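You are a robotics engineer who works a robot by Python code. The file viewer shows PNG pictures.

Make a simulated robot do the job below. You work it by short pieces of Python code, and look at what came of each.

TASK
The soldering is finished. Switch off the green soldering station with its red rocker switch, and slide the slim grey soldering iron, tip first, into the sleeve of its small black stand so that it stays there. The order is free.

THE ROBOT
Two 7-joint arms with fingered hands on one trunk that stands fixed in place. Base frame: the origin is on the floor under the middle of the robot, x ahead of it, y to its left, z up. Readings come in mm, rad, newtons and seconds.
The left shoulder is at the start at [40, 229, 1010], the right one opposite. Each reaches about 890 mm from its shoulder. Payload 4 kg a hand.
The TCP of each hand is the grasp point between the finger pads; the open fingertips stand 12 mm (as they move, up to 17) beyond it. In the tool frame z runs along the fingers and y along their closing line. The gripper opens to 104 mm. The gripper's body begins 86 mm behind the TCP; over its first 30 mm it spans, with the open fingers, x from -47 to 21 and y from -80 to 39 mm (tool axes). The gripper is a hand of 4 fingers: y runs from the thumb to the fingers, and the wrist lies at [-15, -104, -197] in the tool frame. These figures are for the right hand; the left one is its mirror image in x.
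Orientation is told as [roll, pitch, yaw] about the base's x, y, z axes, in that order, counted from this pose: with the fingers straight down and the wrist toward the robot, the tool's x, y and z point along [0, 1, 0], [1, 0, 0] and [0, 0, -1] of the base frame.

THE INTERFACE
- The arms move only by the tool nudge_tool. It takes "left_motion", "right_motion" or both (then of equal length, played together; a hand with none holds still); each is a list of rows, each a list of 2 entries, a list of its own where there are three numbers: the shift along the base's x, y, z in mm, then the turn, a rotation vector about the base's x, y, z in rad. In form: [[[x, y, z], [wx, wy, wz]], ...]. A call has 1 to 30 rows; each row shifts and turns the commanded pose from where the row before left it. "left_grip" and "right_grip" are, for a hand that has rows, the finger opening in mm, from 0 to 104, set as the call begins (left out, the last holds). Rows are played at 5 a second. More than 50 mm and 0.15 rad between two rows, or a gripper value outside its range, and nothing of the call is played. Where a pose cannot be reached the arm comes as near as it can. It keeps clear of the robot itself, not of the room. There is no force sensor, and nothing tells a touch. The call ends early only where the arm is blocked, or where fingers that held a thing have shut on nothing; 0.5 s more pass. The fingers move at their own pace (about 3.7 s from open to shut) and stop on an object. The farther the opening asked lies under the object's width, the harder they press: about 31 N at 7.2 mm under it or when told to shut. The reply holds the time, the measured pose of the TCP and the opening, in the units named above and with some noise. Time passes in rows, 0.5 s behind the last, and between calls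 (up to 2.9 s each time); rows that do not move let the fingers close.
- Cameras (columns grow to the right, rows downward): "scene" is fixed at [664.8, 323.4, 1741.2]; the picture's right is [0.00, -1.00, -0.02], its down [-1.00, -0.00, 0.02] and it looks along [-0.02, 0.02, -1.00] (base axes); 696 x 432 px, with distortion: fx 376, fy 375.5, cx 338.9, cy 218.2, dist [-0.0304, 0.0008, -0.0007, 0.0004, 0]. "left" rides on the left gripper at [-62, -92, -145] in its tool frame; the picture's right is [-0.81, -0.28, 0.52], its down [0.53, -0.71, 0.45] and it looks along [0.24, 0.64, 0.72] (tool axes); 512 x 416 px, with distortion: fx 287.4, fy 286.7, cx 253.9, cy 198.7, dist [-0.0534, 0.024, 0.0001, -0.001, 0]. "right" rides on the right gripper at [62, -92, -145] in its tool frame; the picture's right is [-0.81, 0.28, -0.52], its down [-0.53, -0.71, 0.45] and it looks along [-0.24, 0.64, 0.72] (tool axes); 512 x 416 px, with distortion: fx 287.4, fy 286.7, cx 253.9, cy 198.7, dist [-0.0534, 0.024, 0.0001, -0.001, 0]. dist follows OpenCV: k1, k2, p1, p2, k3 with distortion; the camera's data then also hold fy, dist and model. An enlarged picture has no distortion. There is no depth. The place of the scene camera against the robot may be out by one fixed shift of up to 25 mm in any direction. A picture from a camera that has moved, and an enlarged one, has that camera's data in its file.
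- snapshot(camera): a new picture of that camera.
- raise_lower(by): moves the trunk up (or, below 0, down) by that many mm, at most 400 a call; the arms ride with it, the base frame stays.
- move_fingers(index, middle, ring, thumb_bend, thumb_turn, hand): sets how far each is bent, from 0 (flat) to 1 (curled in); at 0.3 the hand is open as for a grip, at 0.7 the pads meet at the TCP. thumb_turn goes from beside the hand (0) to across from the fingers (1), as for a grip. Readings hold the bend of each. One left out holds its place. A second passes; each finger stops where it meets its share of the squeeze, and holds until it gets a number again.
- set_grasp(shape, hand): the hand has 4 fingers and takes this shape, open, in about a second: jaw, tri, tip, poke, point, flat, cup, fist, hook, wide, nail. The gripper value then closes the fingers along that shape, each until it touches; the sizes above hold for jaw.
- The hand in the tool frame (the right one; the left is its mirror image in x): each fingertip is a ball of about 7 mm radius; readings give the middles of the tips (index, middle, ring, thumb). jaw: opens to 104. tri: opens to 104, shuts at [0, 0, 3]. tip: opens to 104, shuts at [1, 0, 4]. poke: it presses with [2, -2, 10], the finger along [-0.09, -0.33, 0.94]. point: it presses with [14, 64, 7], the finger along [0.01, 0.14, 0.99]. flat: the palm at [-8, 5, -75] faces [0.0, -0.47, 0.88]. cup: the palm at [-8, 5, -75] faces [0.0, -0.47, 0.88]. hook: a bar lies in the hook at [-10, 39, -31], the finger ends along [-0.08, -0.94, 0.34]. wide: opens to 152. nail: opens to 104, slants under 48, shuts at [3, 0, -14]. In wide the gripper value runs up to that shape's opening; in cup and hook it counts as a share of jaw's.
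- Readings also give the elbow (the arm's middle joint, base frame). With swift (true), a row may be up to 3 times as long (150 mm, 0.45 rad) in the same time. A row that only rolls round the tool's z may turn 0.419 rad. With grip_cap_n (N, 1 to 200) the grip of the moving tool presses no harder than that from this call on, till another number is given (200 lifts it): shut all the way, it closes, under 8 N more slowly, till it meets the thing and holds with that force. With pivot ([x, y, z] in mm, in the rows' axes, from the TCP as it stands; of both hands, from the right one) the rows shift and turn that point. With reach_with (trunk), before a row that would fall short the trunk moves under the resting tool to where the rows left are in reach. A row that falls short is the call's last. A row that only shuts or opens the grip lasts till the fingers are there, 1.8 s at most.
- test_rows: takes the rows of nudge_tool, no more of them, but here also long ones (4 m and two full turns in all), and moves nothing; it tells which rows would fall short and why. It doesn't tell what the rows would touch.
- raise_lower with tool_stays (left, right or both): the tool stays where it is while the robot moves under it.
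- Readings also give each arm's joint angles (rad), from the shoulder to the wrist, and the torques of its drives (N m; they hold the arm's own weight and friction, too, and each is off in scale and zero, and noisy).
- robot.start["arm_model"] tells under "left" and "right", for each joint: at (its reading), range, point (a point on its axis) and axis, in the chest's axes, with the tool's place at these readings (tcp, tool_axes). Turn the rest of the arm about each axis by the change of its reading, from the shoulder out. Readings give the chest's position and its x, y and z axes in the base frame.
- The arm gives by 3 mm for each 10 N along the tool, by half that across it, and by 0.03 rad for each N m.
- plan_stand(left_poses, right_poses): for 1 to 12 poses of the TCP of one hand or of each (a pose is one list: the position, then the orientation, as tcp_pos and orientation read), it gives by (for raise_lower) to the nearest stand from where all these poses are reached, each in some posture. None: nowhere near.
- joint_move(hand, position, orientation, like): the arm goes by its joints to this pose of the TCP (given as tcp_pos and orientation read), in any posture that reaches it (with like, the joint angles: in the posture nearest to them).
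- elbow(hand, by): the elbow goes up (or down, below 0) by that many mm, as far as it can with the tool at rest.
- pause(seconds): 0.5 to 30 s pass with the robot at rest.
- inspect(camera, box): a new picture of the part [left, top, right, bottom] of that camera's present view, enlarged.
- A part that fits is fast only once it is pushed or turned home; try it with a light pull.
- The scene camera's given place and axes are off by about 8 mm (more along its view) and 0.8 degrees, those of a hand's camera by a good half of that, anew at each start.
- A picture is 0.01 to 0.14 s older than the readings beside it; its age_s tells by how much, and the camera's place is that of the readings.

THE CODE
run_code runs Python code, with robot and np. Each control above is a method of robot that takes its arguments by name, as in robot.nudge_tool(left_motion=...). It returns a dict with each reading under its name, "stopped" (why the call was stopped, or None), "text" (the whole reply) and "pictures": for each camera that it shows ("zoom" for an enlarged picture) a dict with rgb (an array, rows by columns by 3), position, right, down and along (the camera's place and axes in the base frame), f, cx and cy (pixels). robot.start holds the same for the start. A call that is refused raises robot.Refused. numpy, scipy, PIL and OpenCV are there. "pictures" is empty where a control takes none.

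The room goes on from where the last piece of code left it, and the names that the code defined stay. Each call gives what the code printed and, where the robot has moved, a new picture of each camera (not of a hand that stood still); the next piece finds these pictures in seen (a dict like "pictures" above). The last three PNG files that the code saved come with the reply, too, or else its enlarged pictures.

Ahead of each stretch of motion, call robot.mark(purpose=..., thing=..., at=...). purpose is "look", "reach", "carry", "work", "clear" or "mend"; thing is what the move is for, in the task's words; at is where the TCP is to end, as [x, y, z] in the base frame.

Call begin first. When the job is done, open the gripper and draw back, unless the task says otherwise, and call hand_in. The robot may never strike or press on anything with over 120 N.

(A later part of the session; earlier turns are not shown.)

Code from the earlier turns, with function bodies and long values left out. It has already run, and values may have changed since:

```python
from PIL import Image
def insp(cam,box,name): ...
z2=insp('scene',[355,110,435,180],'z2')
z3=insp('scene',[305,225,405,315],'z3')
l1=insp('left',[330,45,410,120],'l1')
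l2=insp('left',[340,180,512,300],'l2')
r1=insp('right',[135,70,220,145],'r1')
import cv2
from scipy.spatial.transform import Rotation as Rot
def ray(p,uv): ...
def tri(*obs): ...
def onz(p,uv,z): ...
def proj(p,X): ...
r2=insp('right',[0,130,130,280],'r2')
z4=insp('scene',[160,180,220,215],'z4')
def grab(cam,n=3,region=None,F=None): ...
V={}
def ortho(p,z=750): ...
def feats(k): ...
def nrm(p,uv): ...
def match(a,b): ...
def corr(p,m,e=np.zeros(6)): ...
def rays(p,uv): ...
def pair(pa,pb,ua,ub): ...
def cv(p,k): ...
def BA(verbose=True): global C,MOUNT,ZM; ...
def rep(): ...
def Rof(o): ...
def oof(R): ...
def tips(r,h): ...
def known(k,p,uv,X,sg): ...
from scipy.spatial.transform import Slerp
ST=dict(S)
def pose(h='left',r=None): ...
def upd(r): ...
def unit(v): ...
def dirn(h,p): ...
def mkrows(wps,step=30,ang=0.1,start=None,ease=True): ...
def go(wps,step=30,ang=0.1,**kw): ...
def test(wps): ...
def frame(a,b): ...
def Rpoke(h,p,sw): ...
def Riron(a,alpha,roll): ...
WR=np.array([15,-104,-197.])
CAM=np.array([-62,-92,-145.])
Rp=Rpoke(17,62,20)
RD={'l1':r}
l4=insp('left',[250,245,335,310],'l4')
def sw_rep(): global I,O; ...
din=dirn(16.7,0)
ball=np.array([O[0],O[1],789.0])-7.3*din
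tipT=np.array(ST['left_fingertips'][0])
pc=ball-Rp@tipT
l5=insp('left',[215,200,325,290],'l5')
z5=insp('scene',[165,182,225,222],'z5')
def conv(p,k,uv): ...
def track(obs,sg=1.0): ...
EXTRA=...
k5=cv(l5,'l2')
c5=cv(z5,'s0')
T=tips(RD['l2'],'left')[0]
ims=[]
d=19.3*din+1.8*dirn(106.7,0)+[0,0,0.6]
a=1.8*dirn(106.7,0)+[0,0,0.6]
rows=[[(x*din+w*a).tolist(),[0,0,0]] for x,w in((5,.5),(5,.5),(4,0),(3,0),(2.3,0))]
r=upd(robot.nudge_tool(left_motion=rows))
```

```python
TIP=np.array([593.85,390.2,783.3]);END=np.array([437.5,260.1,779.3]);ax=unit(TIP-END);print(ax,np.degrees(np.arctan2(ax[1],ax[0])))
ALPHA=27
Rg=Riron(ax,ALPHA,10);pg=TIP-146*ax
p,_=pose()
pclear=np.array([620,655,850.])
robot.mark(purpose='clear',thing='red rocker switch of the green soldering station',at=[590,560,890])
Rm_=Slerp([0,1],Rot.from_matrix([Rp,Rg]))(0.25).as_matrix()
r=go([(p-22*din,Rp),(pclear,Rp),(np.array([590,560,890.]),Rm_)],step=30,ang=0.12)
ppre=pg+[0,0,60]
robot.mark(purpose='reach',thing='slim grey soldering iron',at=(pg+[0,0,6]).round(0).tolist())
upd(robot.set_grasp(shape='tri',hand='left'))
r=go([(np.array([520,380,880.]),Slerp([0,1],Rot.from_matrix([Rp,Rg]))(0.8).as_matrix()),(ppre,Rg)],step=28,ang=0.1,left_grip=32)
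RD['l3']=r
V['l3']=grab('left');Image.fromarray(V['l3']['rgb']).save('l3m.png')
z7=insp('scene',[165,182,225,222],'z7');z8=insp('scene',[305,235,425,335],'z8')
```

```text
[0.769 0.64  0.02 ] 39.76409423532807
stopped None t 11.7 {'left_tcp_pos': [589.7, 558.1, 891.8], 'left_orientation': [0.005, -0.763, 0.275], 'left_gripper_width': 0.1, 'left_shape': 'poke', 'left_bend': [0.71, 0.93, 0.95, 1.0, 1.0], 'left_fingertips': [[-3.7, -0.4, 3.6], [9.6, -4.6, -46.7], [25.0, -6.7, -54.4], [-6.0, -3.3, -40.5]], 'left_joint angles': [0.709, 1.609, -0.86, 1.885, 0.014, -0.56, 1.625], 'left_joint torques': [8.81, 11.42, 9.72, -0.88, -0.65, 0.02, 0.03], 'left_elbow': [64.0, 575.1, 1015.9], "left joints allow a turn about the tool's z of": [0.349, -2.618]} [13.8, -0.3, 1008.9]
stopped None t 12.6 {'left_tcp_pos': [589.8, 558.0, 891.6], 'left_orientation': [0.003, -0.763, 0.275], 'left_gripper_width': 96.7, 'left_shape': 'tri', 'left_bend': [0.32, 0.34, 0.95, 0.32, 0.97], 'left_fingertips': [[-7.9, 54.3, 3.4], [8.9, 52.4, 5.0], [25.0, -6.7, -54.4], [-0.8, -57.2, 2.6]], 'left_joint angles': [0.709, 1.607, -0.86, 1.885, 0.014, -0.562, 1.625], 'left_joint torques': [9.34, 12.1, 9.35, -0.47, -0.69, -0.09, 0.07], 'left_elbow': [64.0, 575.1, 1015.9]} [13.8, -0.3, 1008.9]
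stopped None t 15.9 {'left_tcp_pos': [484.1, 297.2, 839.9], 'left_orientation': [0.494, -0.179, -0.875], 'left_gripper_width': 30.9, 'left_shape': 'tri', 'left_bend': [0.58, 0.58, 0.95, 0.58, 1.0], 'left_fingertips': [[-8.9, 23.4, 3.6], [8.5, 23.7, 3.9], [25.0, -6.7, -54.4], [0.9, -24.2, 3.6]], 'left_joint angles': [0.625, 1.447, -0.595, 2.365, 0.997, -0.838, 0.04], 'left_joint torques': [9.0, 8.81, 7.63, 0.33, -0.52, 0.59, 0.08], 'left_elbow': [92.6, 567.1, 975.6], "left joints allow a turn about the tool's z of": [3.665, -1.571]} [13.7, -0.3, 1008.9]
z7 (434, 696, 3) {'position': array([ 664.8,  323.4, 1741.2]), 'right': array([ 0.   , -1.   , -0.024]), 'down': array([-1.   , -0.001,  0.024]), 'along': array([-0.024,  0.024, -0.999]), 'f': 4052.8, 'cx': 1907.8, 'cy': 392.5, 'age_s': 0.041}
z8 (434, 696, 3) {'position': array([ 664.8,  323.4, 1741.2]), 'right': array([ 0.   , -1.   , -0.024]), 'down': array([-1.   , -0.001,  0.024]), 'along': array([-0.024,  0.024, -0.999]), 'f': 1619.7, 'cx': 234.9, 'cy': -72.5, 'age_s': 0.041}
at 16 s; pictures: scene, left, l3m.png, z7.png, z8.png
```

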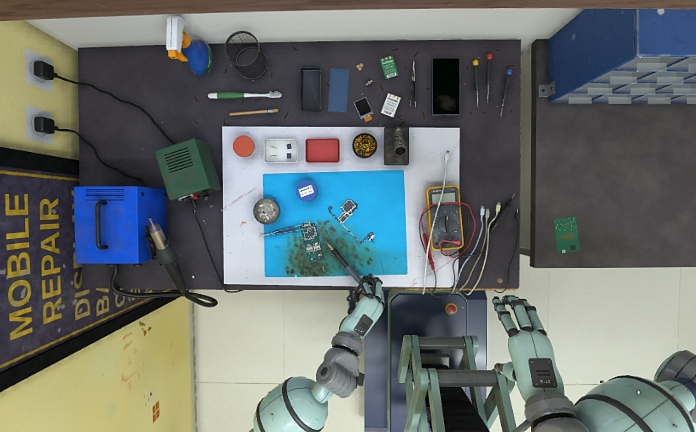

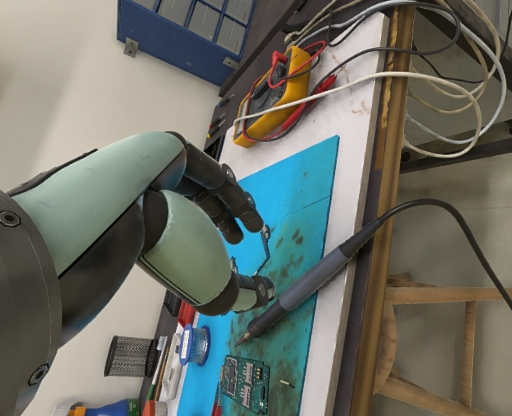

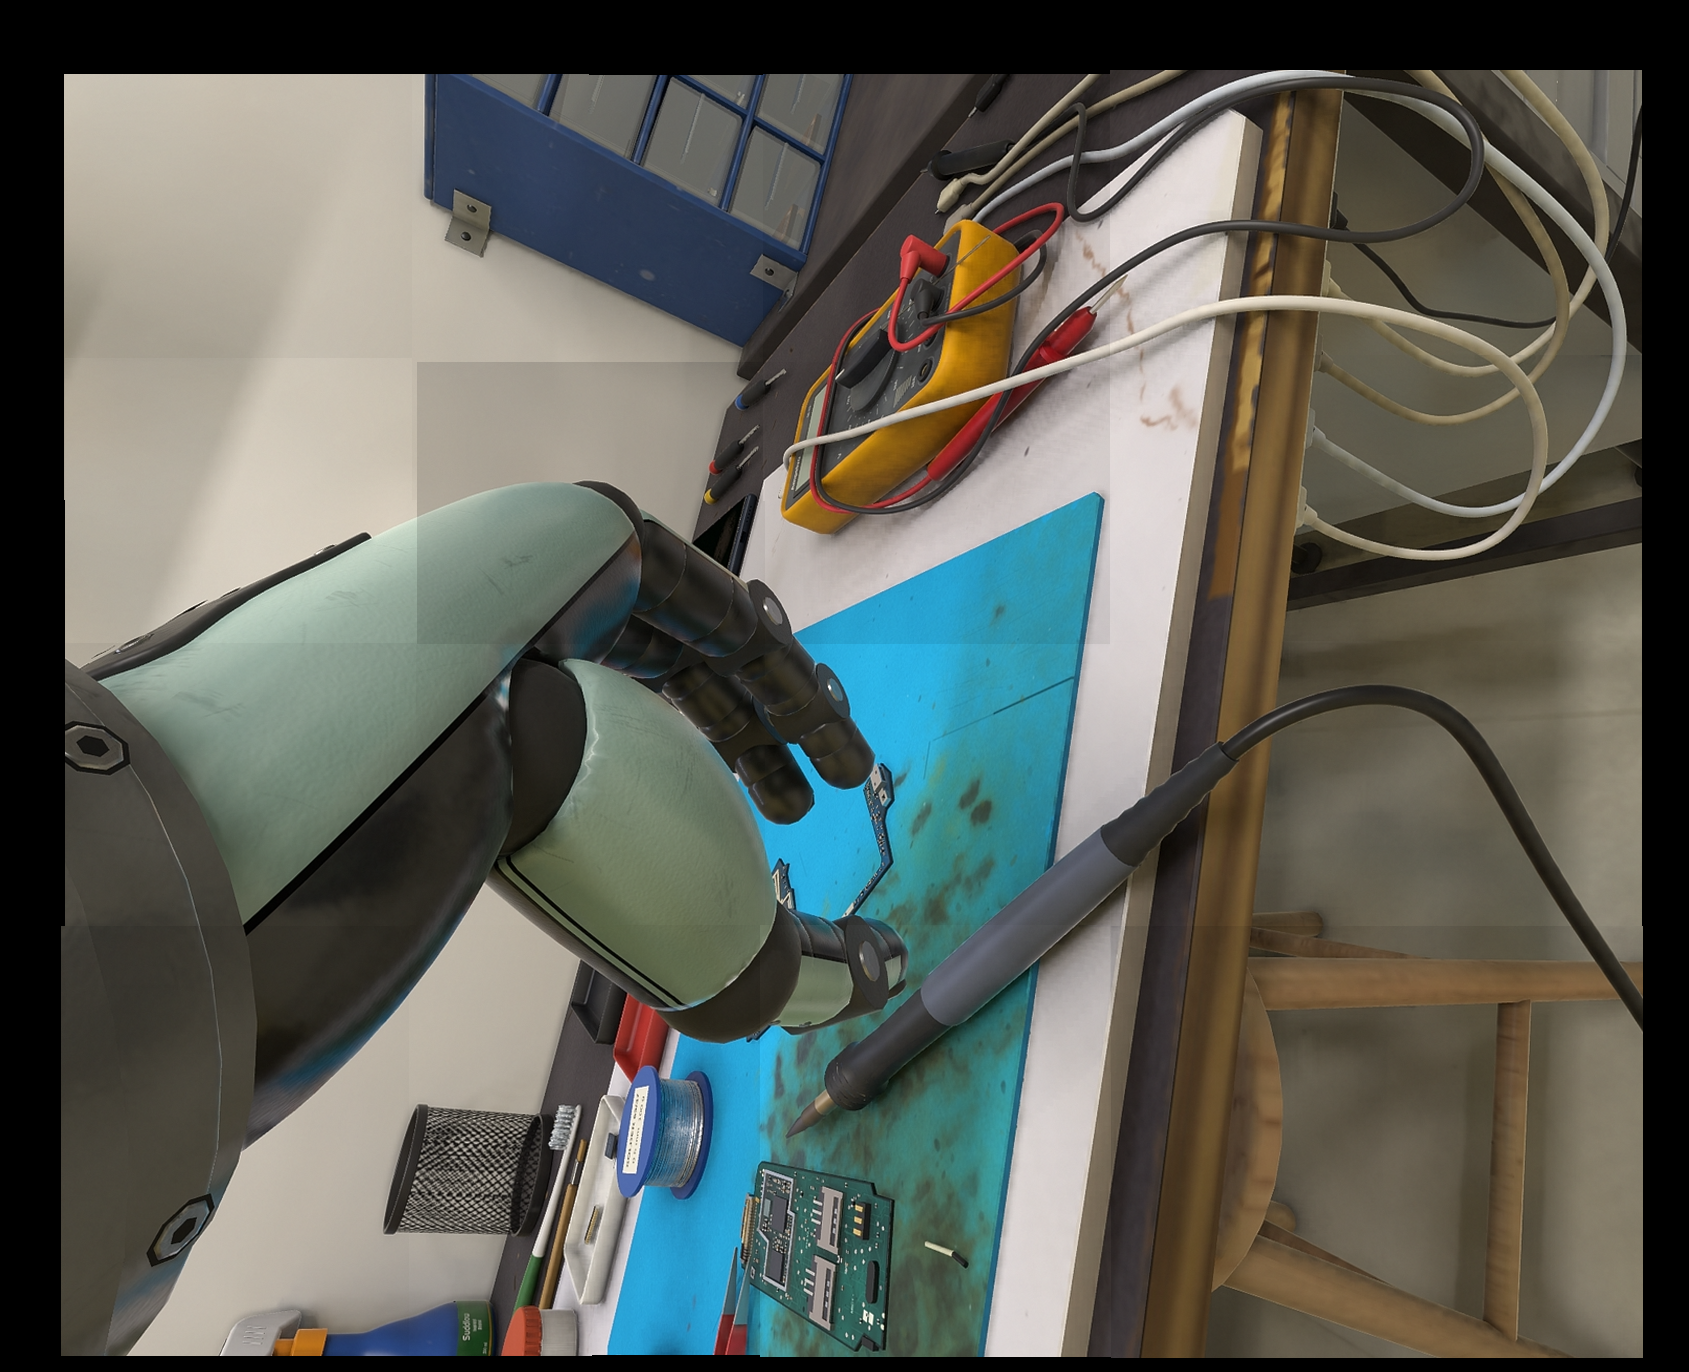

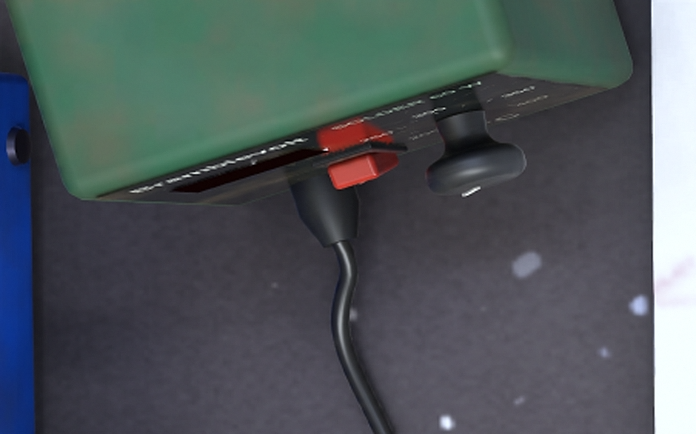

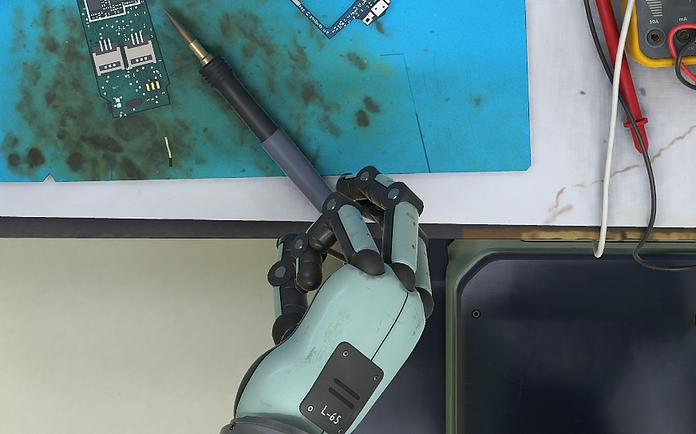

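```python
for a in('s0','l0','r0'): match(a,'l3')
T3=tips(RD['l3'],'left')
EXTRA+=[known('l3',V['l3'],(842,757),T3[0],1.0),known('l3',V['l3'],(782,793),T3[1],1.0),
        known('s0',z5,(414,275),tips(RD['l2'],'left')[0],1.2)]
BA();rep()
print([g(C).round(1) for g in EXTRA])
c3=cv(z3,'s0')
TIP,e=tri((c3,(193,60)),(C['l3'],(787,1137)),(cv(l2,'l0'),(10,131)));print('tip',TIP,e)
END,e=tri((C['l3'],(1226,753)),(cv(l2,'l0'),(442,246)),(cv(r2,'r0'),(28,356)));print('end',END,e)
print('grey2',tri((C['l3'],(1118,848)),(c3,(401,308))))
print('grey1',tri((C['l3'],(938,1003)),(c3,(310,200))))
ax=unit(TIP-END);print(ax,np.linalg.norm(TIP-END))
print('mat scratch',tri((C['l3'],(1073,677)),(c3,(487,240))))
print('slab spot',tri((C['l3'],(1026,452)),(C['r0'],(460,803))))
for z in(769,770,771,772): print(z,'slab edge',onz(C['l3'],(1119,940),z),onz(c3,(330,292),z))
print('tips seen',tri((C['l3'],(782,793)),(cv(z8,'s0'),(350,186))),T3)
def circ(p,im,X,rad,col=(0,255,0)):
    u=proj(p,X)[0];cv2.circle(im,(int(u[0]*8),int(u[1]*8)),int(8*rad*p['f']/((X-p['position'])@p['along'])),col,1,cv2.LINE_AA,3)
im=C['l3']['rgb'].copy()
for s_ in(0,40,95,120,146,170,203): circ(C['l3'],im,TIP-s_*ax,7.5 if 0<s_<200 else 1)
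for X in T3: circ(C['l3'],im,X,7,(255,0,0))
Image.fromarray(im[650:1200,700:1350]).resize((1300,1100),Image.LANCZOS).save('a.png')
c8=cv(z8,'s0');im=c8['rgb'].copy()
for s_ in(0,40,95,120,146,170,203): circ(c8,im,TIP-s_*ax,7.5 if 0<s_<200 else 1)
for X in T3: circ(c8,im,X,7,(255,0,0))
Image.fromarray(im[:330,130:480]).resize((1050,990),Image.LANCZOS).save('b.png')
```

```text
s0 l3 37
l0 l3 78
r0 l3 37
scene [ 0.751 -8.523 18.64  -0.007 -0.003  0.003] [1.851 2.269 1.272 0.003 0.003 0.002]
left [ 0.49  -1.569 -9.204  0.003  0.004 -0.005] [0.642 0.634 0.659 0.002 0.002 0.002]
right [-2.239 -1.857 -0.424  0.     0.003 -0.   ] [0.98  0.931 0.963 0.002 0.002 0.002]
zmat 771.3546719427535 0.7351254785649551
s0 l0 299 med err 0.09 z [770.357 770.779 773.101]
s0 r0 186 med err 0.13 z [770.259 771.754 772.892]
l0 r0 194 med err 0.12 z [770.32  771.587 773.205]
s0 l1 25 med err 0.14 z 
l0 l1 24 med err 0.17 z [772.679 778.907 779.291]
s0 l2 16 med err 0.15 z 
l1 l2 19 med err 0.04 z 
s0 l3 37 med err 0.13 z [770.615 770.823 771.642]
l0 l3 78 med err 0.08 z [770.628 771.552 773.216]
r0 l3 37 med err 0.06 z [770.49  770.732 770.925]
mouth (array([800.78 , 204.688, 847.842]), [0.4, 0.5, 0.1])
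tip (array([595.261, 389.978, 781.443]), [0.6, 0.6])
grey1 (array([521.838, 329.179, 778.835]), [1.0, 1.2, 0.6])
grey2 (array([464.146, 280.902, 776.932]), [0.4, 0.5, 0.2])
end (array([438.537, 259.164, 776.668]), [0.0, 0.0])
[array([ 0.1, -1.1, -0.2]), array([-0.1, -0.8,  0.3]), array([0.5, 0. , 0.5]), array([0.7, 2. , 1. ]), array([-0.1,  0.1, -0.1]), array([-0.5,  1.5, -0.8]), array([ 0. ,  0. ,  0.1, -0.2, -0.2,  0.3]), array([ 0.1, -0. , -0.2, -0. ,  0. ,  0. ]), array([-0. , -0. ,  0.3, -0.1, -0.6,  0.2]), array([ 0. , -0.6,  0.3]), array([ 0. , -1.1,  0.3]), array([-0.9,  0.8,  0.3])]
tip [595.285 390.259 780.612] [0.9, 0.6, 0.6]
end [438.656 259.43  776.512] [0.5, 0.3, 0.2]
grey2 (array([464.194, 281.414, 778.107]), [0.8, 0.8])
grey1 (array([521.377, 329.192, 780.329]), [0.9, 0.9])
[0.767 0.641 0.02 ] 204.12166619684749
mat scratch (array([498.785, 234.773, 770.633]), [0.1, 0.1])
slab spot (array([545.981, 145.525, 768.491]), [0.0, 0.0])
769 slab edge [469.169 302.544 769.   ] [470.565 317.854 769.   ]
770 slab edge [468.148 302.534 770.   ] [470.777 317.859 770.   ]
771 slab edge [467.128 302.524 771.   ] [470.99  317.865 771.   ]
772 slab edge [466.107 302.514 772.   ] [471.202 317.87  772.   ]
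tips seen (array([505.104, 285.305, 846.305]), [0.5, 0.5]) [[494.999 274.588 836.795]
 [506.144 285.364 844.707]
 [470.151 308.001 897.502]
 [471.067 316.705 832.892]]
at 16 s; pictures: a.png, b.png
```

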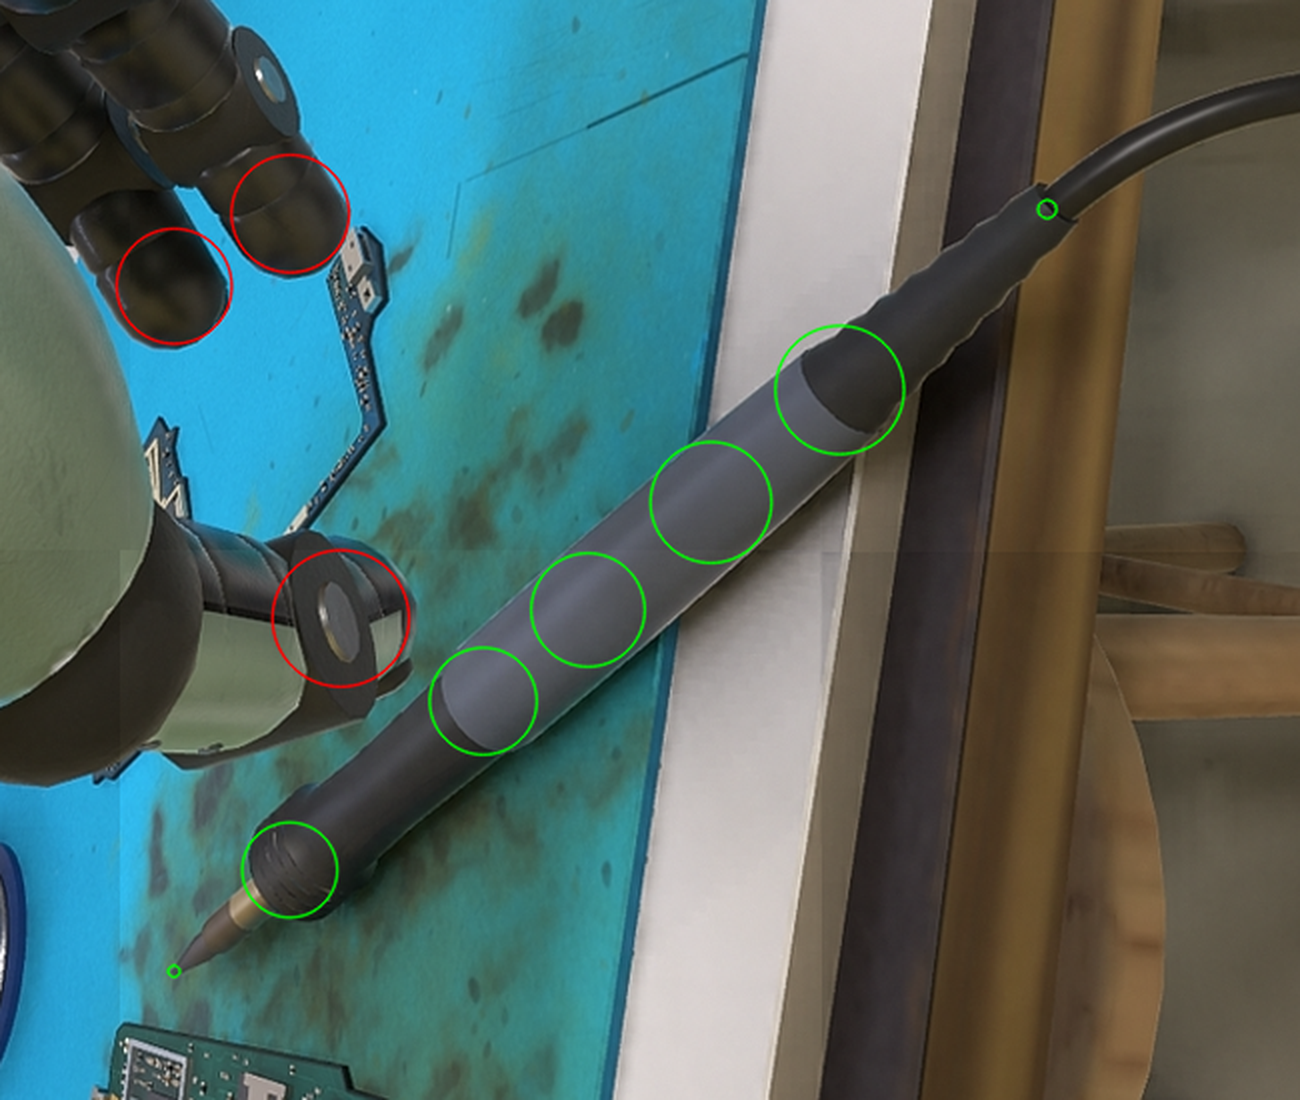

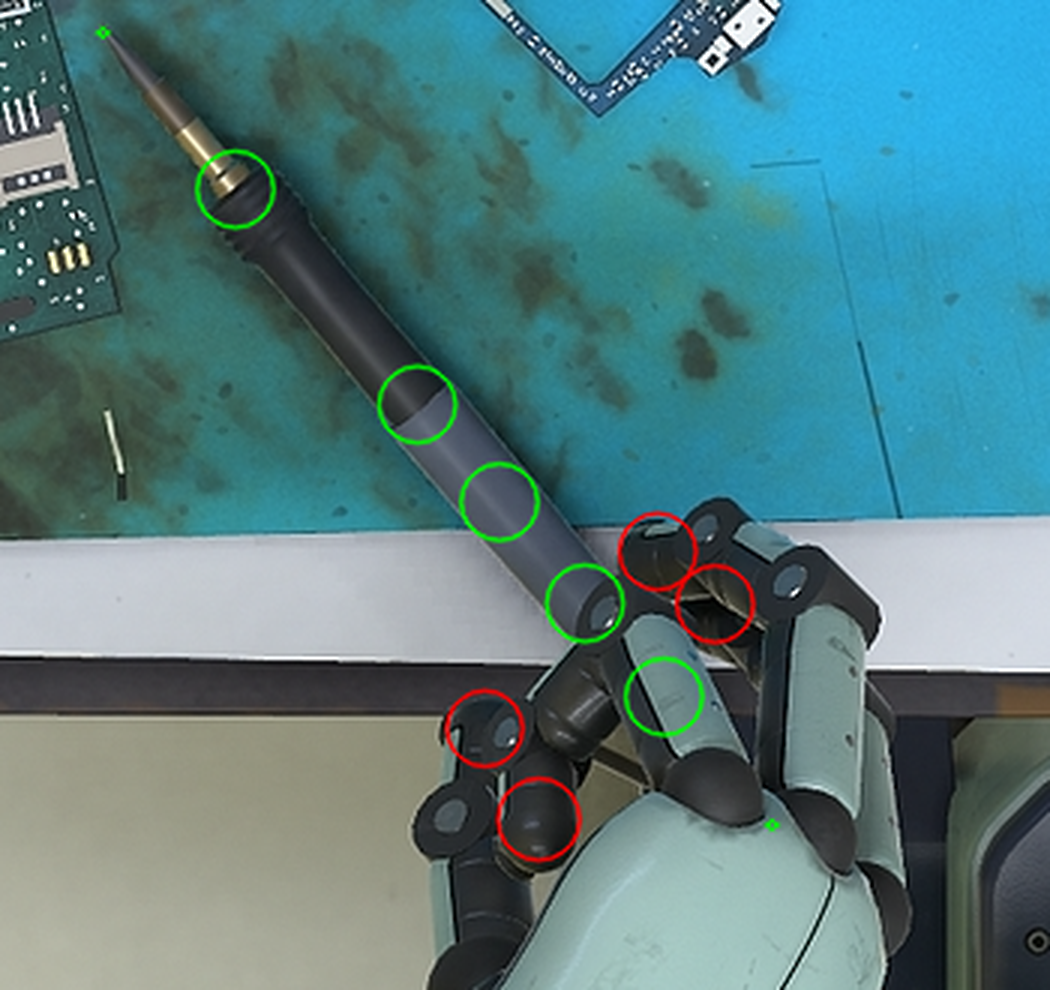

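```python
r3=insp('right',[150,70,215,125],'r3')
z9=insp('scene',[370,120,425,170],'z9')
def up(p,box,s):
    x0,y0,x1,y1=box;q=dict(p)
    q['rgb']=cv2.resize(p['rgb'][y0:y1,x0:x1],None,fx=s,fy=s,interpolation=cv2.INTER_CUBIC)
    q['rgb']=(255*(q['rgb']/255.)**0.7).astype(np.uint8)
    q['f']=p['f']*s;q['cx']=(p['cx']-x0+.5)*s-.5;q['cy']=(p['cy']-y0+.5)*s-.5;return q
U=[up(cv(z2,'s0'),(310,95,450,295),4),up(cv(l1,'l0'),(155,50,295,250),4),up(cv(r1,'r0'),(220,70,360,270),4)]
Image.fromarray(np.hstack([u['rgb'] for u in U])).save('a.png')
```

```text
r3 (416, 512, 3) {'position': array([ 357.6,  123.5, 1216.4]), 'right': array([ 0.275, -0.81 ,  0.518]), 'down': array([-0.714, -0.533, -0.455]), 'along': array([ 0.644, -0.244, -0.725]), 'f': 2104.4, 'cx': 784.6, 'cy': 958.9, 'age_s': 0.036}
z9 (434, 696, 3) {'position': array([ 664.8,  323.4, 1741.2]), 'right': array([ 0.   , -1.   , -0.024]), 'down': array([-1.   , -0.001,  0.024]), 'along': array([-0.024,  0.024, -0.999]), 'f': 3239.5, 'cx': -158.3, 'cy': 849.9, 'age_s': 0.041}
at 16 s; pictures: r3.png, z9.png, a.png
```

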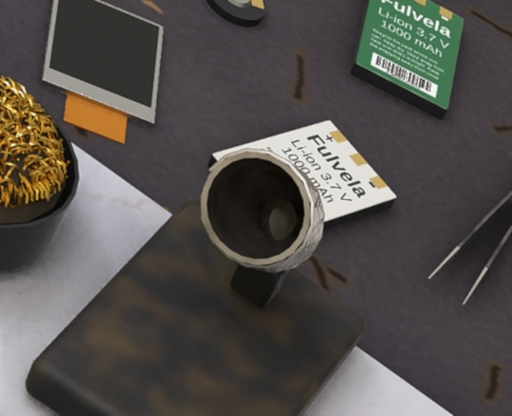

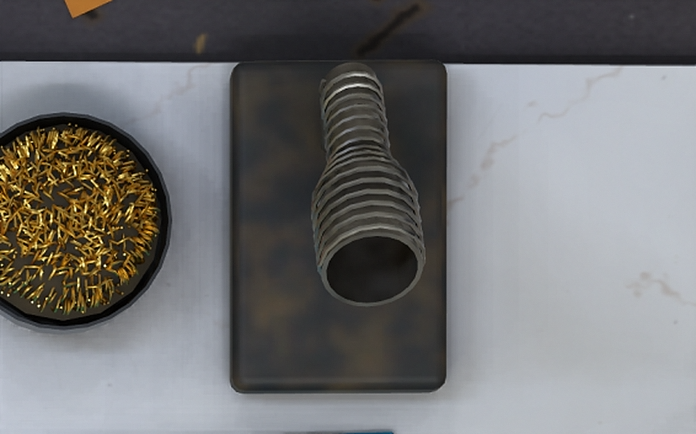

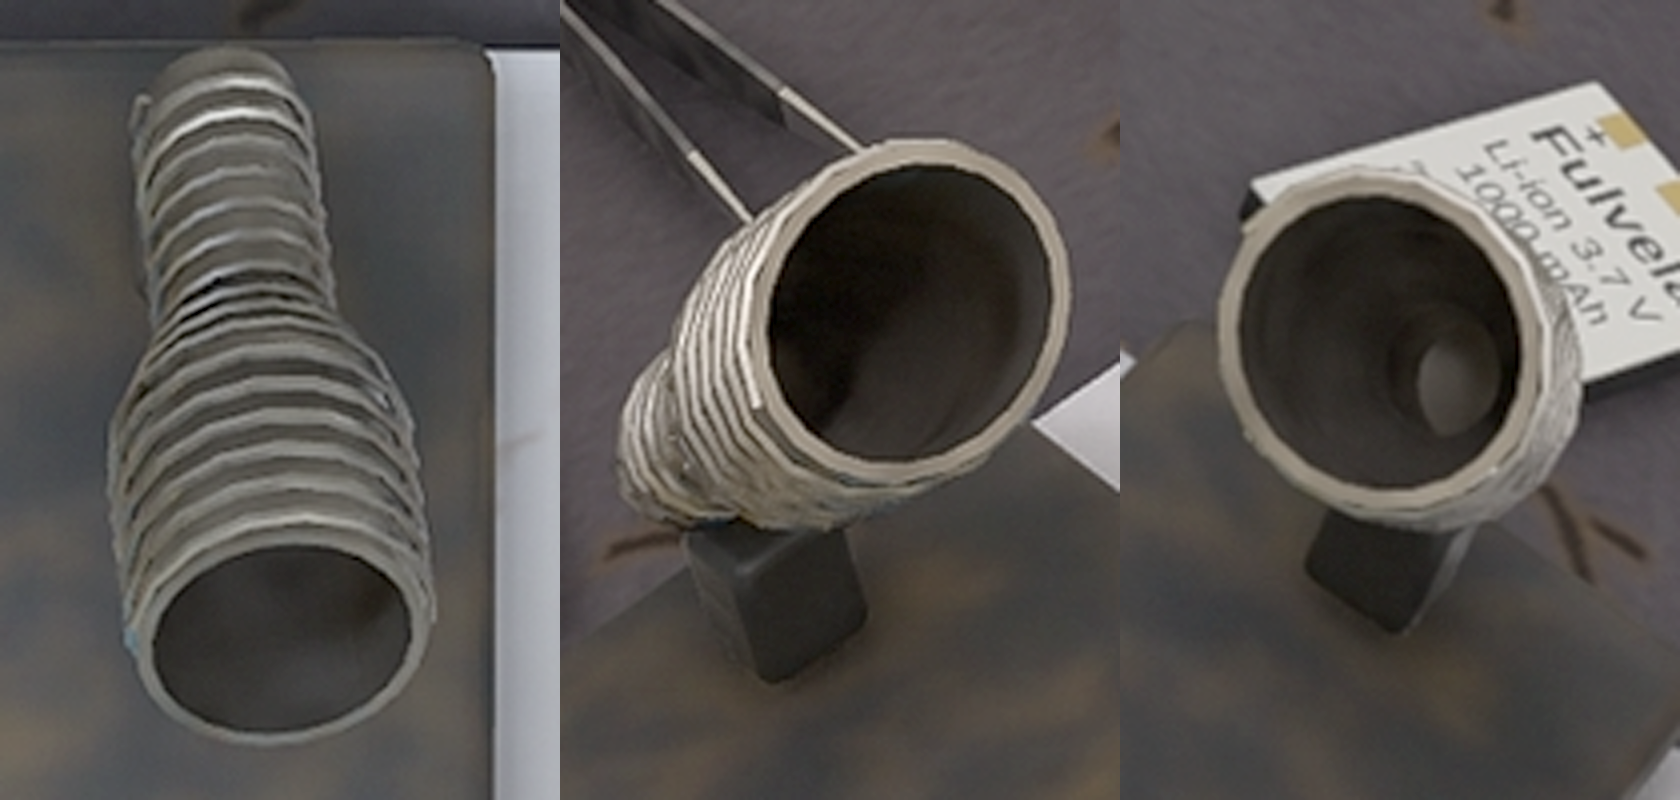

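```python
def ring(c,a,r,n=180):
    F=frame(a,np.array([0,1.,0]));t=np.linspace(0,2*np.pi,n)
    return c+r*(np.outer(np.cos(t),F[:,1])+np.outer(np.sin(t),F[:,2]))
def fit_sleeve():
    global M,AX,LS,U
    U=[up(cv(z2,'s0'),(310,95,450,295),4),up(cv(l1,'l0'),(155,50,295,250),4),up(cv(r1,'r0'),(220,70,360,270),4)]
    M,e=tri((U[0],(282,637)),(U[1],(910-560,313)),(U[2],(1379-1120,340)))
    E,e2=tri((U[0],(223,106)),(U[1],(700-560,445)),(U[2],(1480-1120,400)))
    AX=unit(E-M);LS=np.linalg.norm(E-M)
    print(M,e,E,e2,AX,LS,'pitch',np.degrees(np.arcsin(-AX[2])),'head',np.degrees(np.arctan2(AX[1],AX[0])))
fit_sleeve()
def draw_sleeve(u,im):
    for d,r_,col in((0,12.7,(0,255,0)),(0,14.2,(0,255,0)),(27,14.2,(255,255,0)),(45,7.8,(0,255,255)),(LS,7.6,(255,0,0))):
        cv2.polylines(im,[np.int32(proj(u,ring(M+d*AX,AX,r_))*8)],True,col,1,cv2.LINE_AA,3)
    return im
Image.fromarray(np.hstack([draw_sleeve(u,u['rgb'].copy()) for u in U])).save('a.png')
for al,roll in((27,70),(24,70),(24,76),(21,78)):
    Rg_=Riron(ax,al,6);Ri=Riron(AX,al,roll);pi=M-(148-80)*AX
    print(al,roll,'wrist',pi+Ri@WR,np.linalg.norm(pi+Ri@WR-[40,229,1009]),'cam',pi+Ri@CAM)
    test([(pg,Rg_),(pg+[0,0,100],Rg_),(pi-100*AX,Ri),(pi,Ri)])
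```

```text
[800.964 204.828 847.837] [0.2, 0.2, 0.2] [860.106 204.388 800.117] [0.3, 0.2, 0.2] [ 0.778 -0.006 -0.628] 75.99474075055781 pitch 38.897766309661925 head -0.42646866594393246
27 70 wrist [668.175 412.734 910.781] 661.8224535247028 cam [622.178 332.583 926.176]
every row is in reach
left fingertips at the last pose, as now bent (base frame): [[754.0, 190.0, 909.0], [768.0, 198.0, 902.0], [754.0, 264.0, 903.0], [734.0, 211.0, 871.0]]
24 70 wrist [676.51  416.179 905.716] 671.4525413106277 cam [627.797 338.365 924.4  ]
left hand would fall short: row 4 (row 4: the arm is stretched; short by 7.0 mm and 0.0 rad; the last pose is in reach with the trunk moved by -50.0 mm; with reach_with the robot looks for a place from which the rows are in reach)
left fingertips at the last pose, as now bent (base frame): [[754.0, 190.0, 910.0], [768.0, 197.0, 901.0], [757.0, 264.0, 901.0], [734.0, 211.0, 871.0]]
24 76 wrist [662.781 411.565 888.744] 660.036527351097 cam [619.244 332.502 913.854]
every row is in reach
left fingertips at the last pose, as now bent (base frame): [[755.0, 193.0, 911.0], [769.0, 199.0, 902.0], [753.0, 266.0, 896.0], [734.0, 209.0, 871.0]]
21 78 wrist [666.373 412.613 877.532] 665.8384178209275 cam [621.788 335.971 907.785]
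every row is in reach
left fingertips at the last pose, as now bent (base frame): [[755.0, 194.0, 911.0], [769.0, 200.0, 902.0], [754.0, 266.0, 893.0], [734.0, 208.0, 871.0]]
at 16 s; pictures: scene, a.png
```

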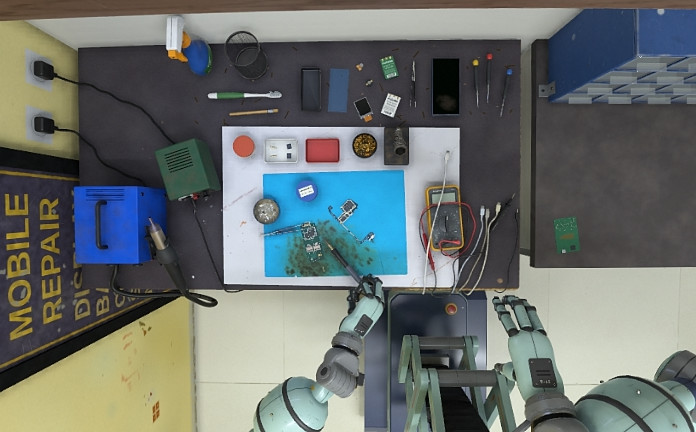

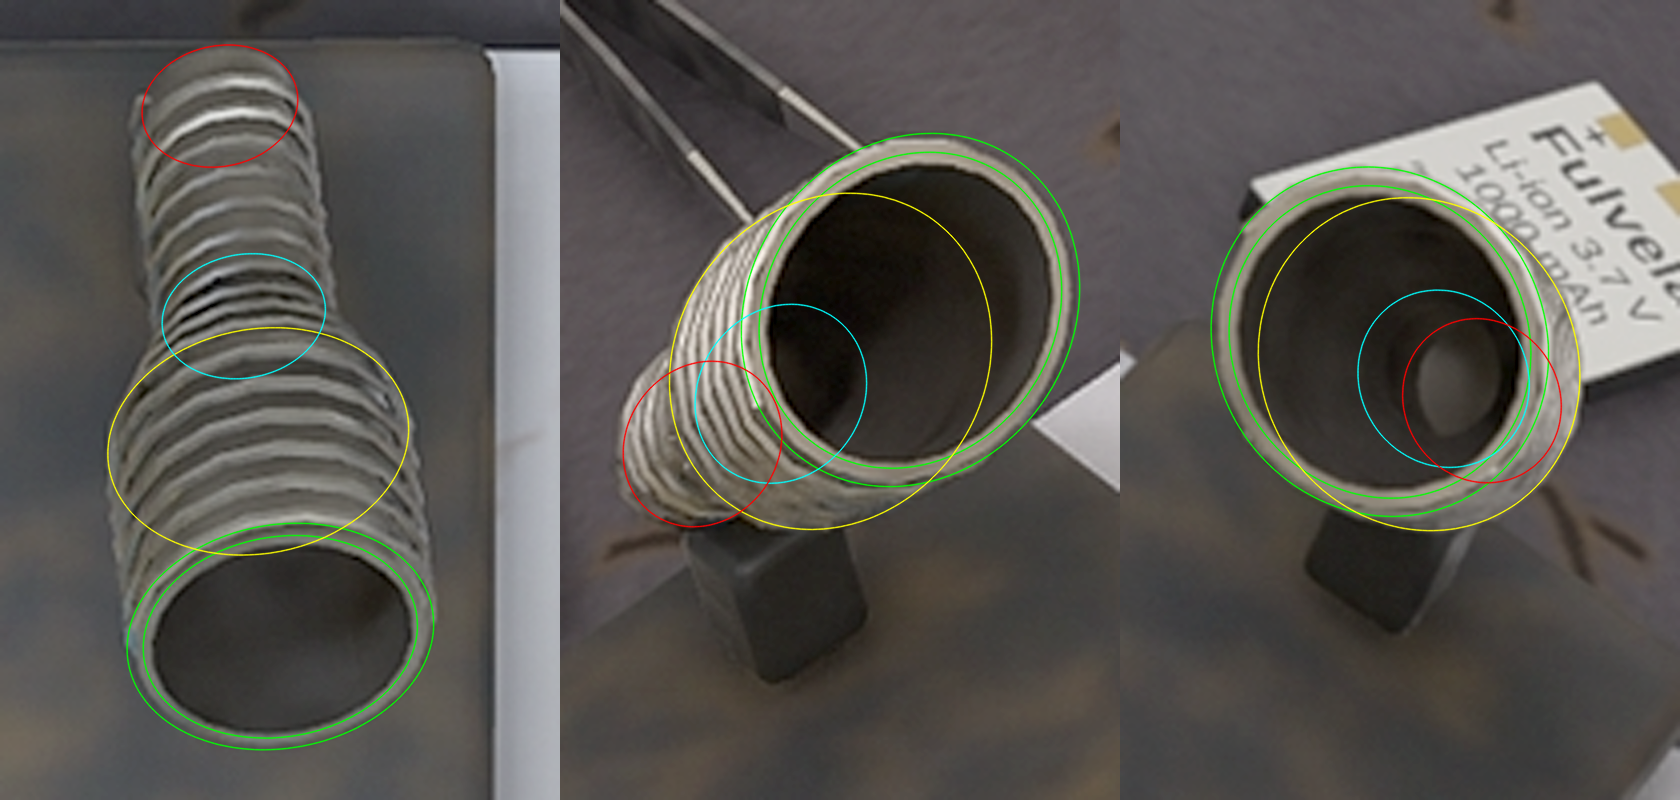

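```python
ALPHA=25
Rg=Riron(ax,ALPHA,6)
G=TIP-146*ax
pg=G-Rg@[0,0,3.6]
zi=(pg+Rg@[-8.9,20.5,3.6])[2];zt=(pg+Rg@[0.9,-21,3.6])[2]
pg[2]+=776.0-min(zi,zt)
print(pg,G,pg+Rg@[-8.9,20.5,3.6],pg+Rg@[8.5,20.5,3.9],pg+Rg@[0.9,-21,3.6])
robot.mark(purpose='reach',thing='slim grey soldering iron',at=pg.round(1).tolist())
r=go([(pg+[0,0,22],Rg),(pg,Rg)],step=11,ang=0.04,left_grip=26)
RD['l4']=r
print(tips(r,'left'))
def lc(p): return corr(p,MOUNT['left'])
def show(r,lbox,sbox,pts=True):
    T=tips(r,'left');ims=[]
    a=lc(robot.inspect(camera='left',box=lbox)['pictures']['zoom']);b=cv(robot.inspect(camera='scene',box=sbox)['pictures']['zoom'],'s0')
    for p,n in((a,'a'),(b,'b')):
        q=up(p,(0,0,p['rgb'].shape[1],p['rgb'].shape[0]),2);im=q['rgb'].copy()
        if pts:
            for X in T[[0,1,3]]: circ(q,im,X,7,(255,0,0))
            for s_ in(0,95,146,204): circ(q,im,TIP-s_*ax,7.5 if 0<s_<200 else 1)
        Image.fromarray(im).save(n+'.png')
    return a,b
a4,b4=show(r,[180,170,350,350],[320,235,400,315])
```

```text
[481.819 295.927 781.014] [483.255 296.682 777.68 ] [490.412 275.584 776.041] [502.027 286.25  783.401] [470.495 313.287 776.   ]
stopped None t 17.8 {'left_tcp_pos': [479.8, 295.9, 782.6], 'left_orientation': [0.452, -0.105, -0.884], 'left_gripper_width': 25.6, 'left_shape': 'tri', 'left_bend': [0.6, 0.6, 0.95, 0.61, 1.0], 'left_fingertips': [[-8.8, 20.3, 4.1], [9.1, 19.3, 2.7], [25.0, -6.7, -54.4], [0.1, -21.0, 2.6]], 'left_joint angles': [0.595, 1.393, -0.705, 2.325, 0.922, -0.836, 0.019], 'left_joint torques': [9.16, 8.75, 7.44, 0.79, -0.25, 0.38, 0.11], 'left_elbow': [103.4, 564.2, 955.4], "left joints allow a turn about the tool's z of": [3.84, -2.269]} [13.6, -0.3, 1008.6]
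[[488.364 275.794 777.237]
 [499.109 287.121 786.16 ]
 [470.615 305.098 841.424]
 [467.658 312.641 778.116]]
at 18 s; pictures: scene, left, a.png, b.png
```

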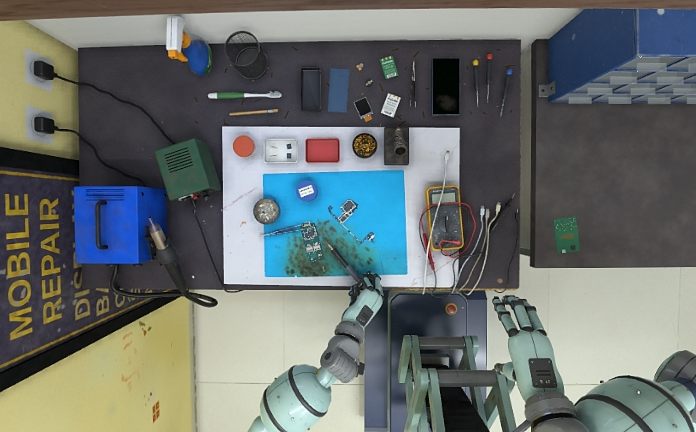

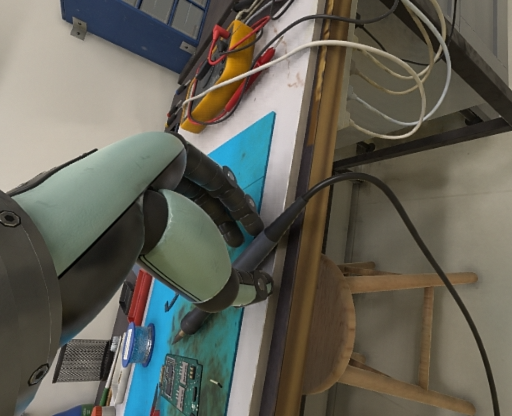

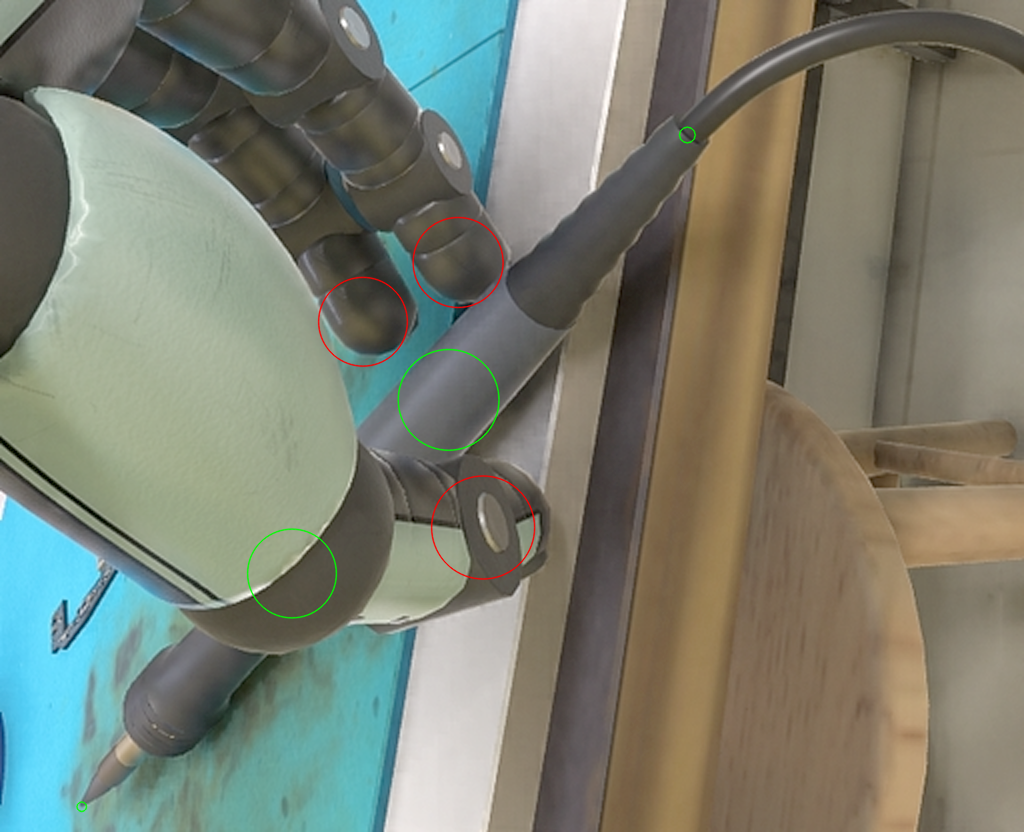

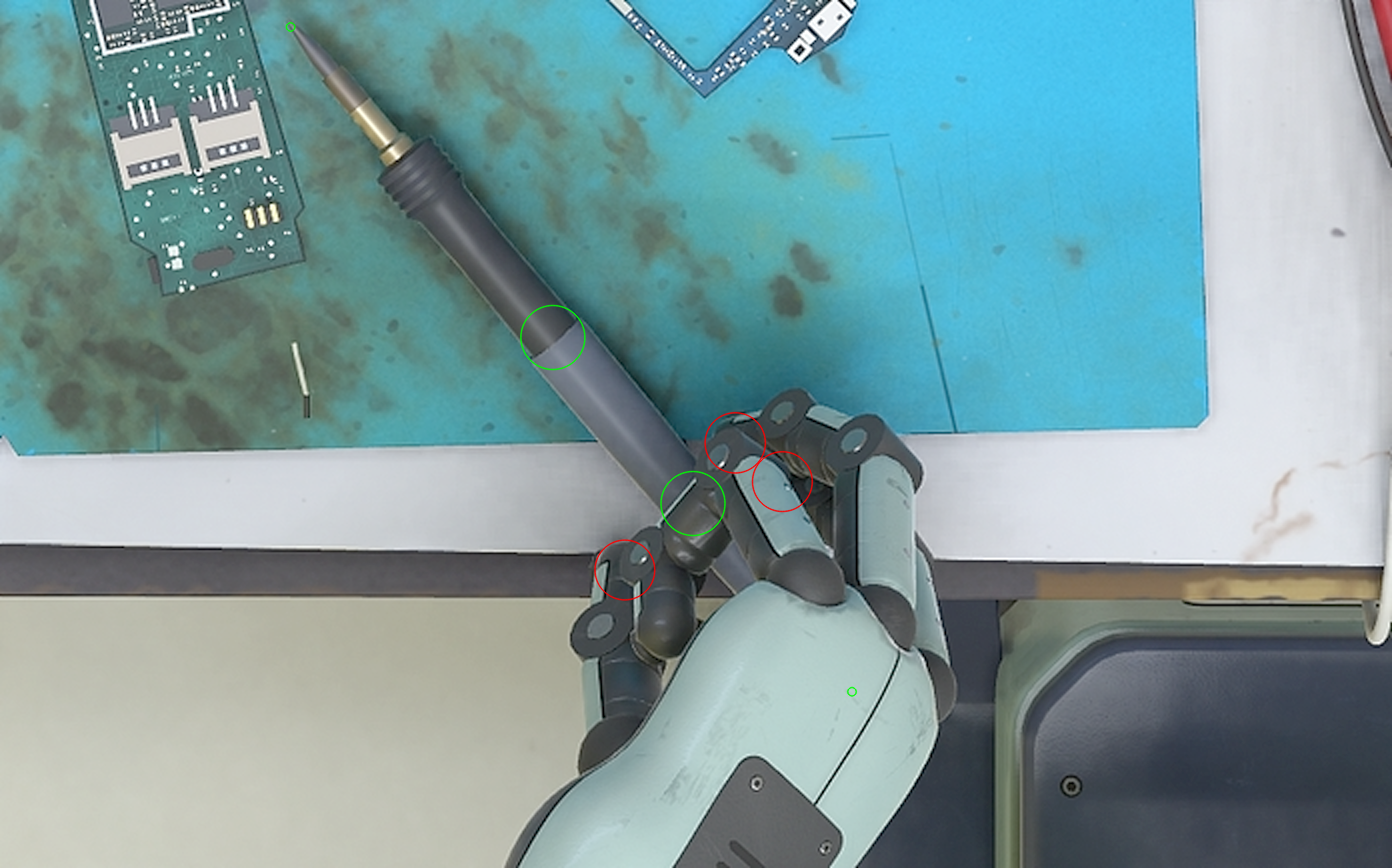

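```python
Z=[[0,0,0],[0,0,0]]
r=upd(robot.nudge_tool(left_motion=[[[1.2,-0.8,-1.9],[0,0,0]]]+[Z]*5,left_grip=0,grip_cap_n=18))
print(tips(r,'left'))
a5,b5=show(r,[180,170,350,350],[320,235,400,315])
```

```text
stopped None t 19.4 {'left_tcp_pos': [482.6, 293.8, 784.0], 'left_orientation': [0.454, -0.11, -0.887], 'left_gripper_width': 5.5, 'left_shape': 'tri', 'left_bend': [0.66, 0.68, 0.98, 0.68, 1.0], 'left_fingertips': [[-9.0, 10.8, 5.9], [8.5, 9.1, 3.6], [24.5, -7.1, -59.7], [0.4, -10.2, 2.9]], 'left_joint angles': [0.597, 1.384, -0.702, 2.321, 0.918, -0.836, 0.019], 'left_joint torques': [6.22, 9.22, 4.48, 0.26, 0.24, -0.73, 0.02], 'left_elbow': [106.8, 564.2, 954.4], "left joints allow a turn about the tool's z of": [3.84, -2.269]} [13.5, -0.7, 1008.7]
[[485.759 281.216 775.992]
 [495.425 292.654 785.488]
 [470.448 302.12  847.229]
 [477.628 302.483 780.464]]
at 20 s; pictures: scene, left, a.png, b.png
```

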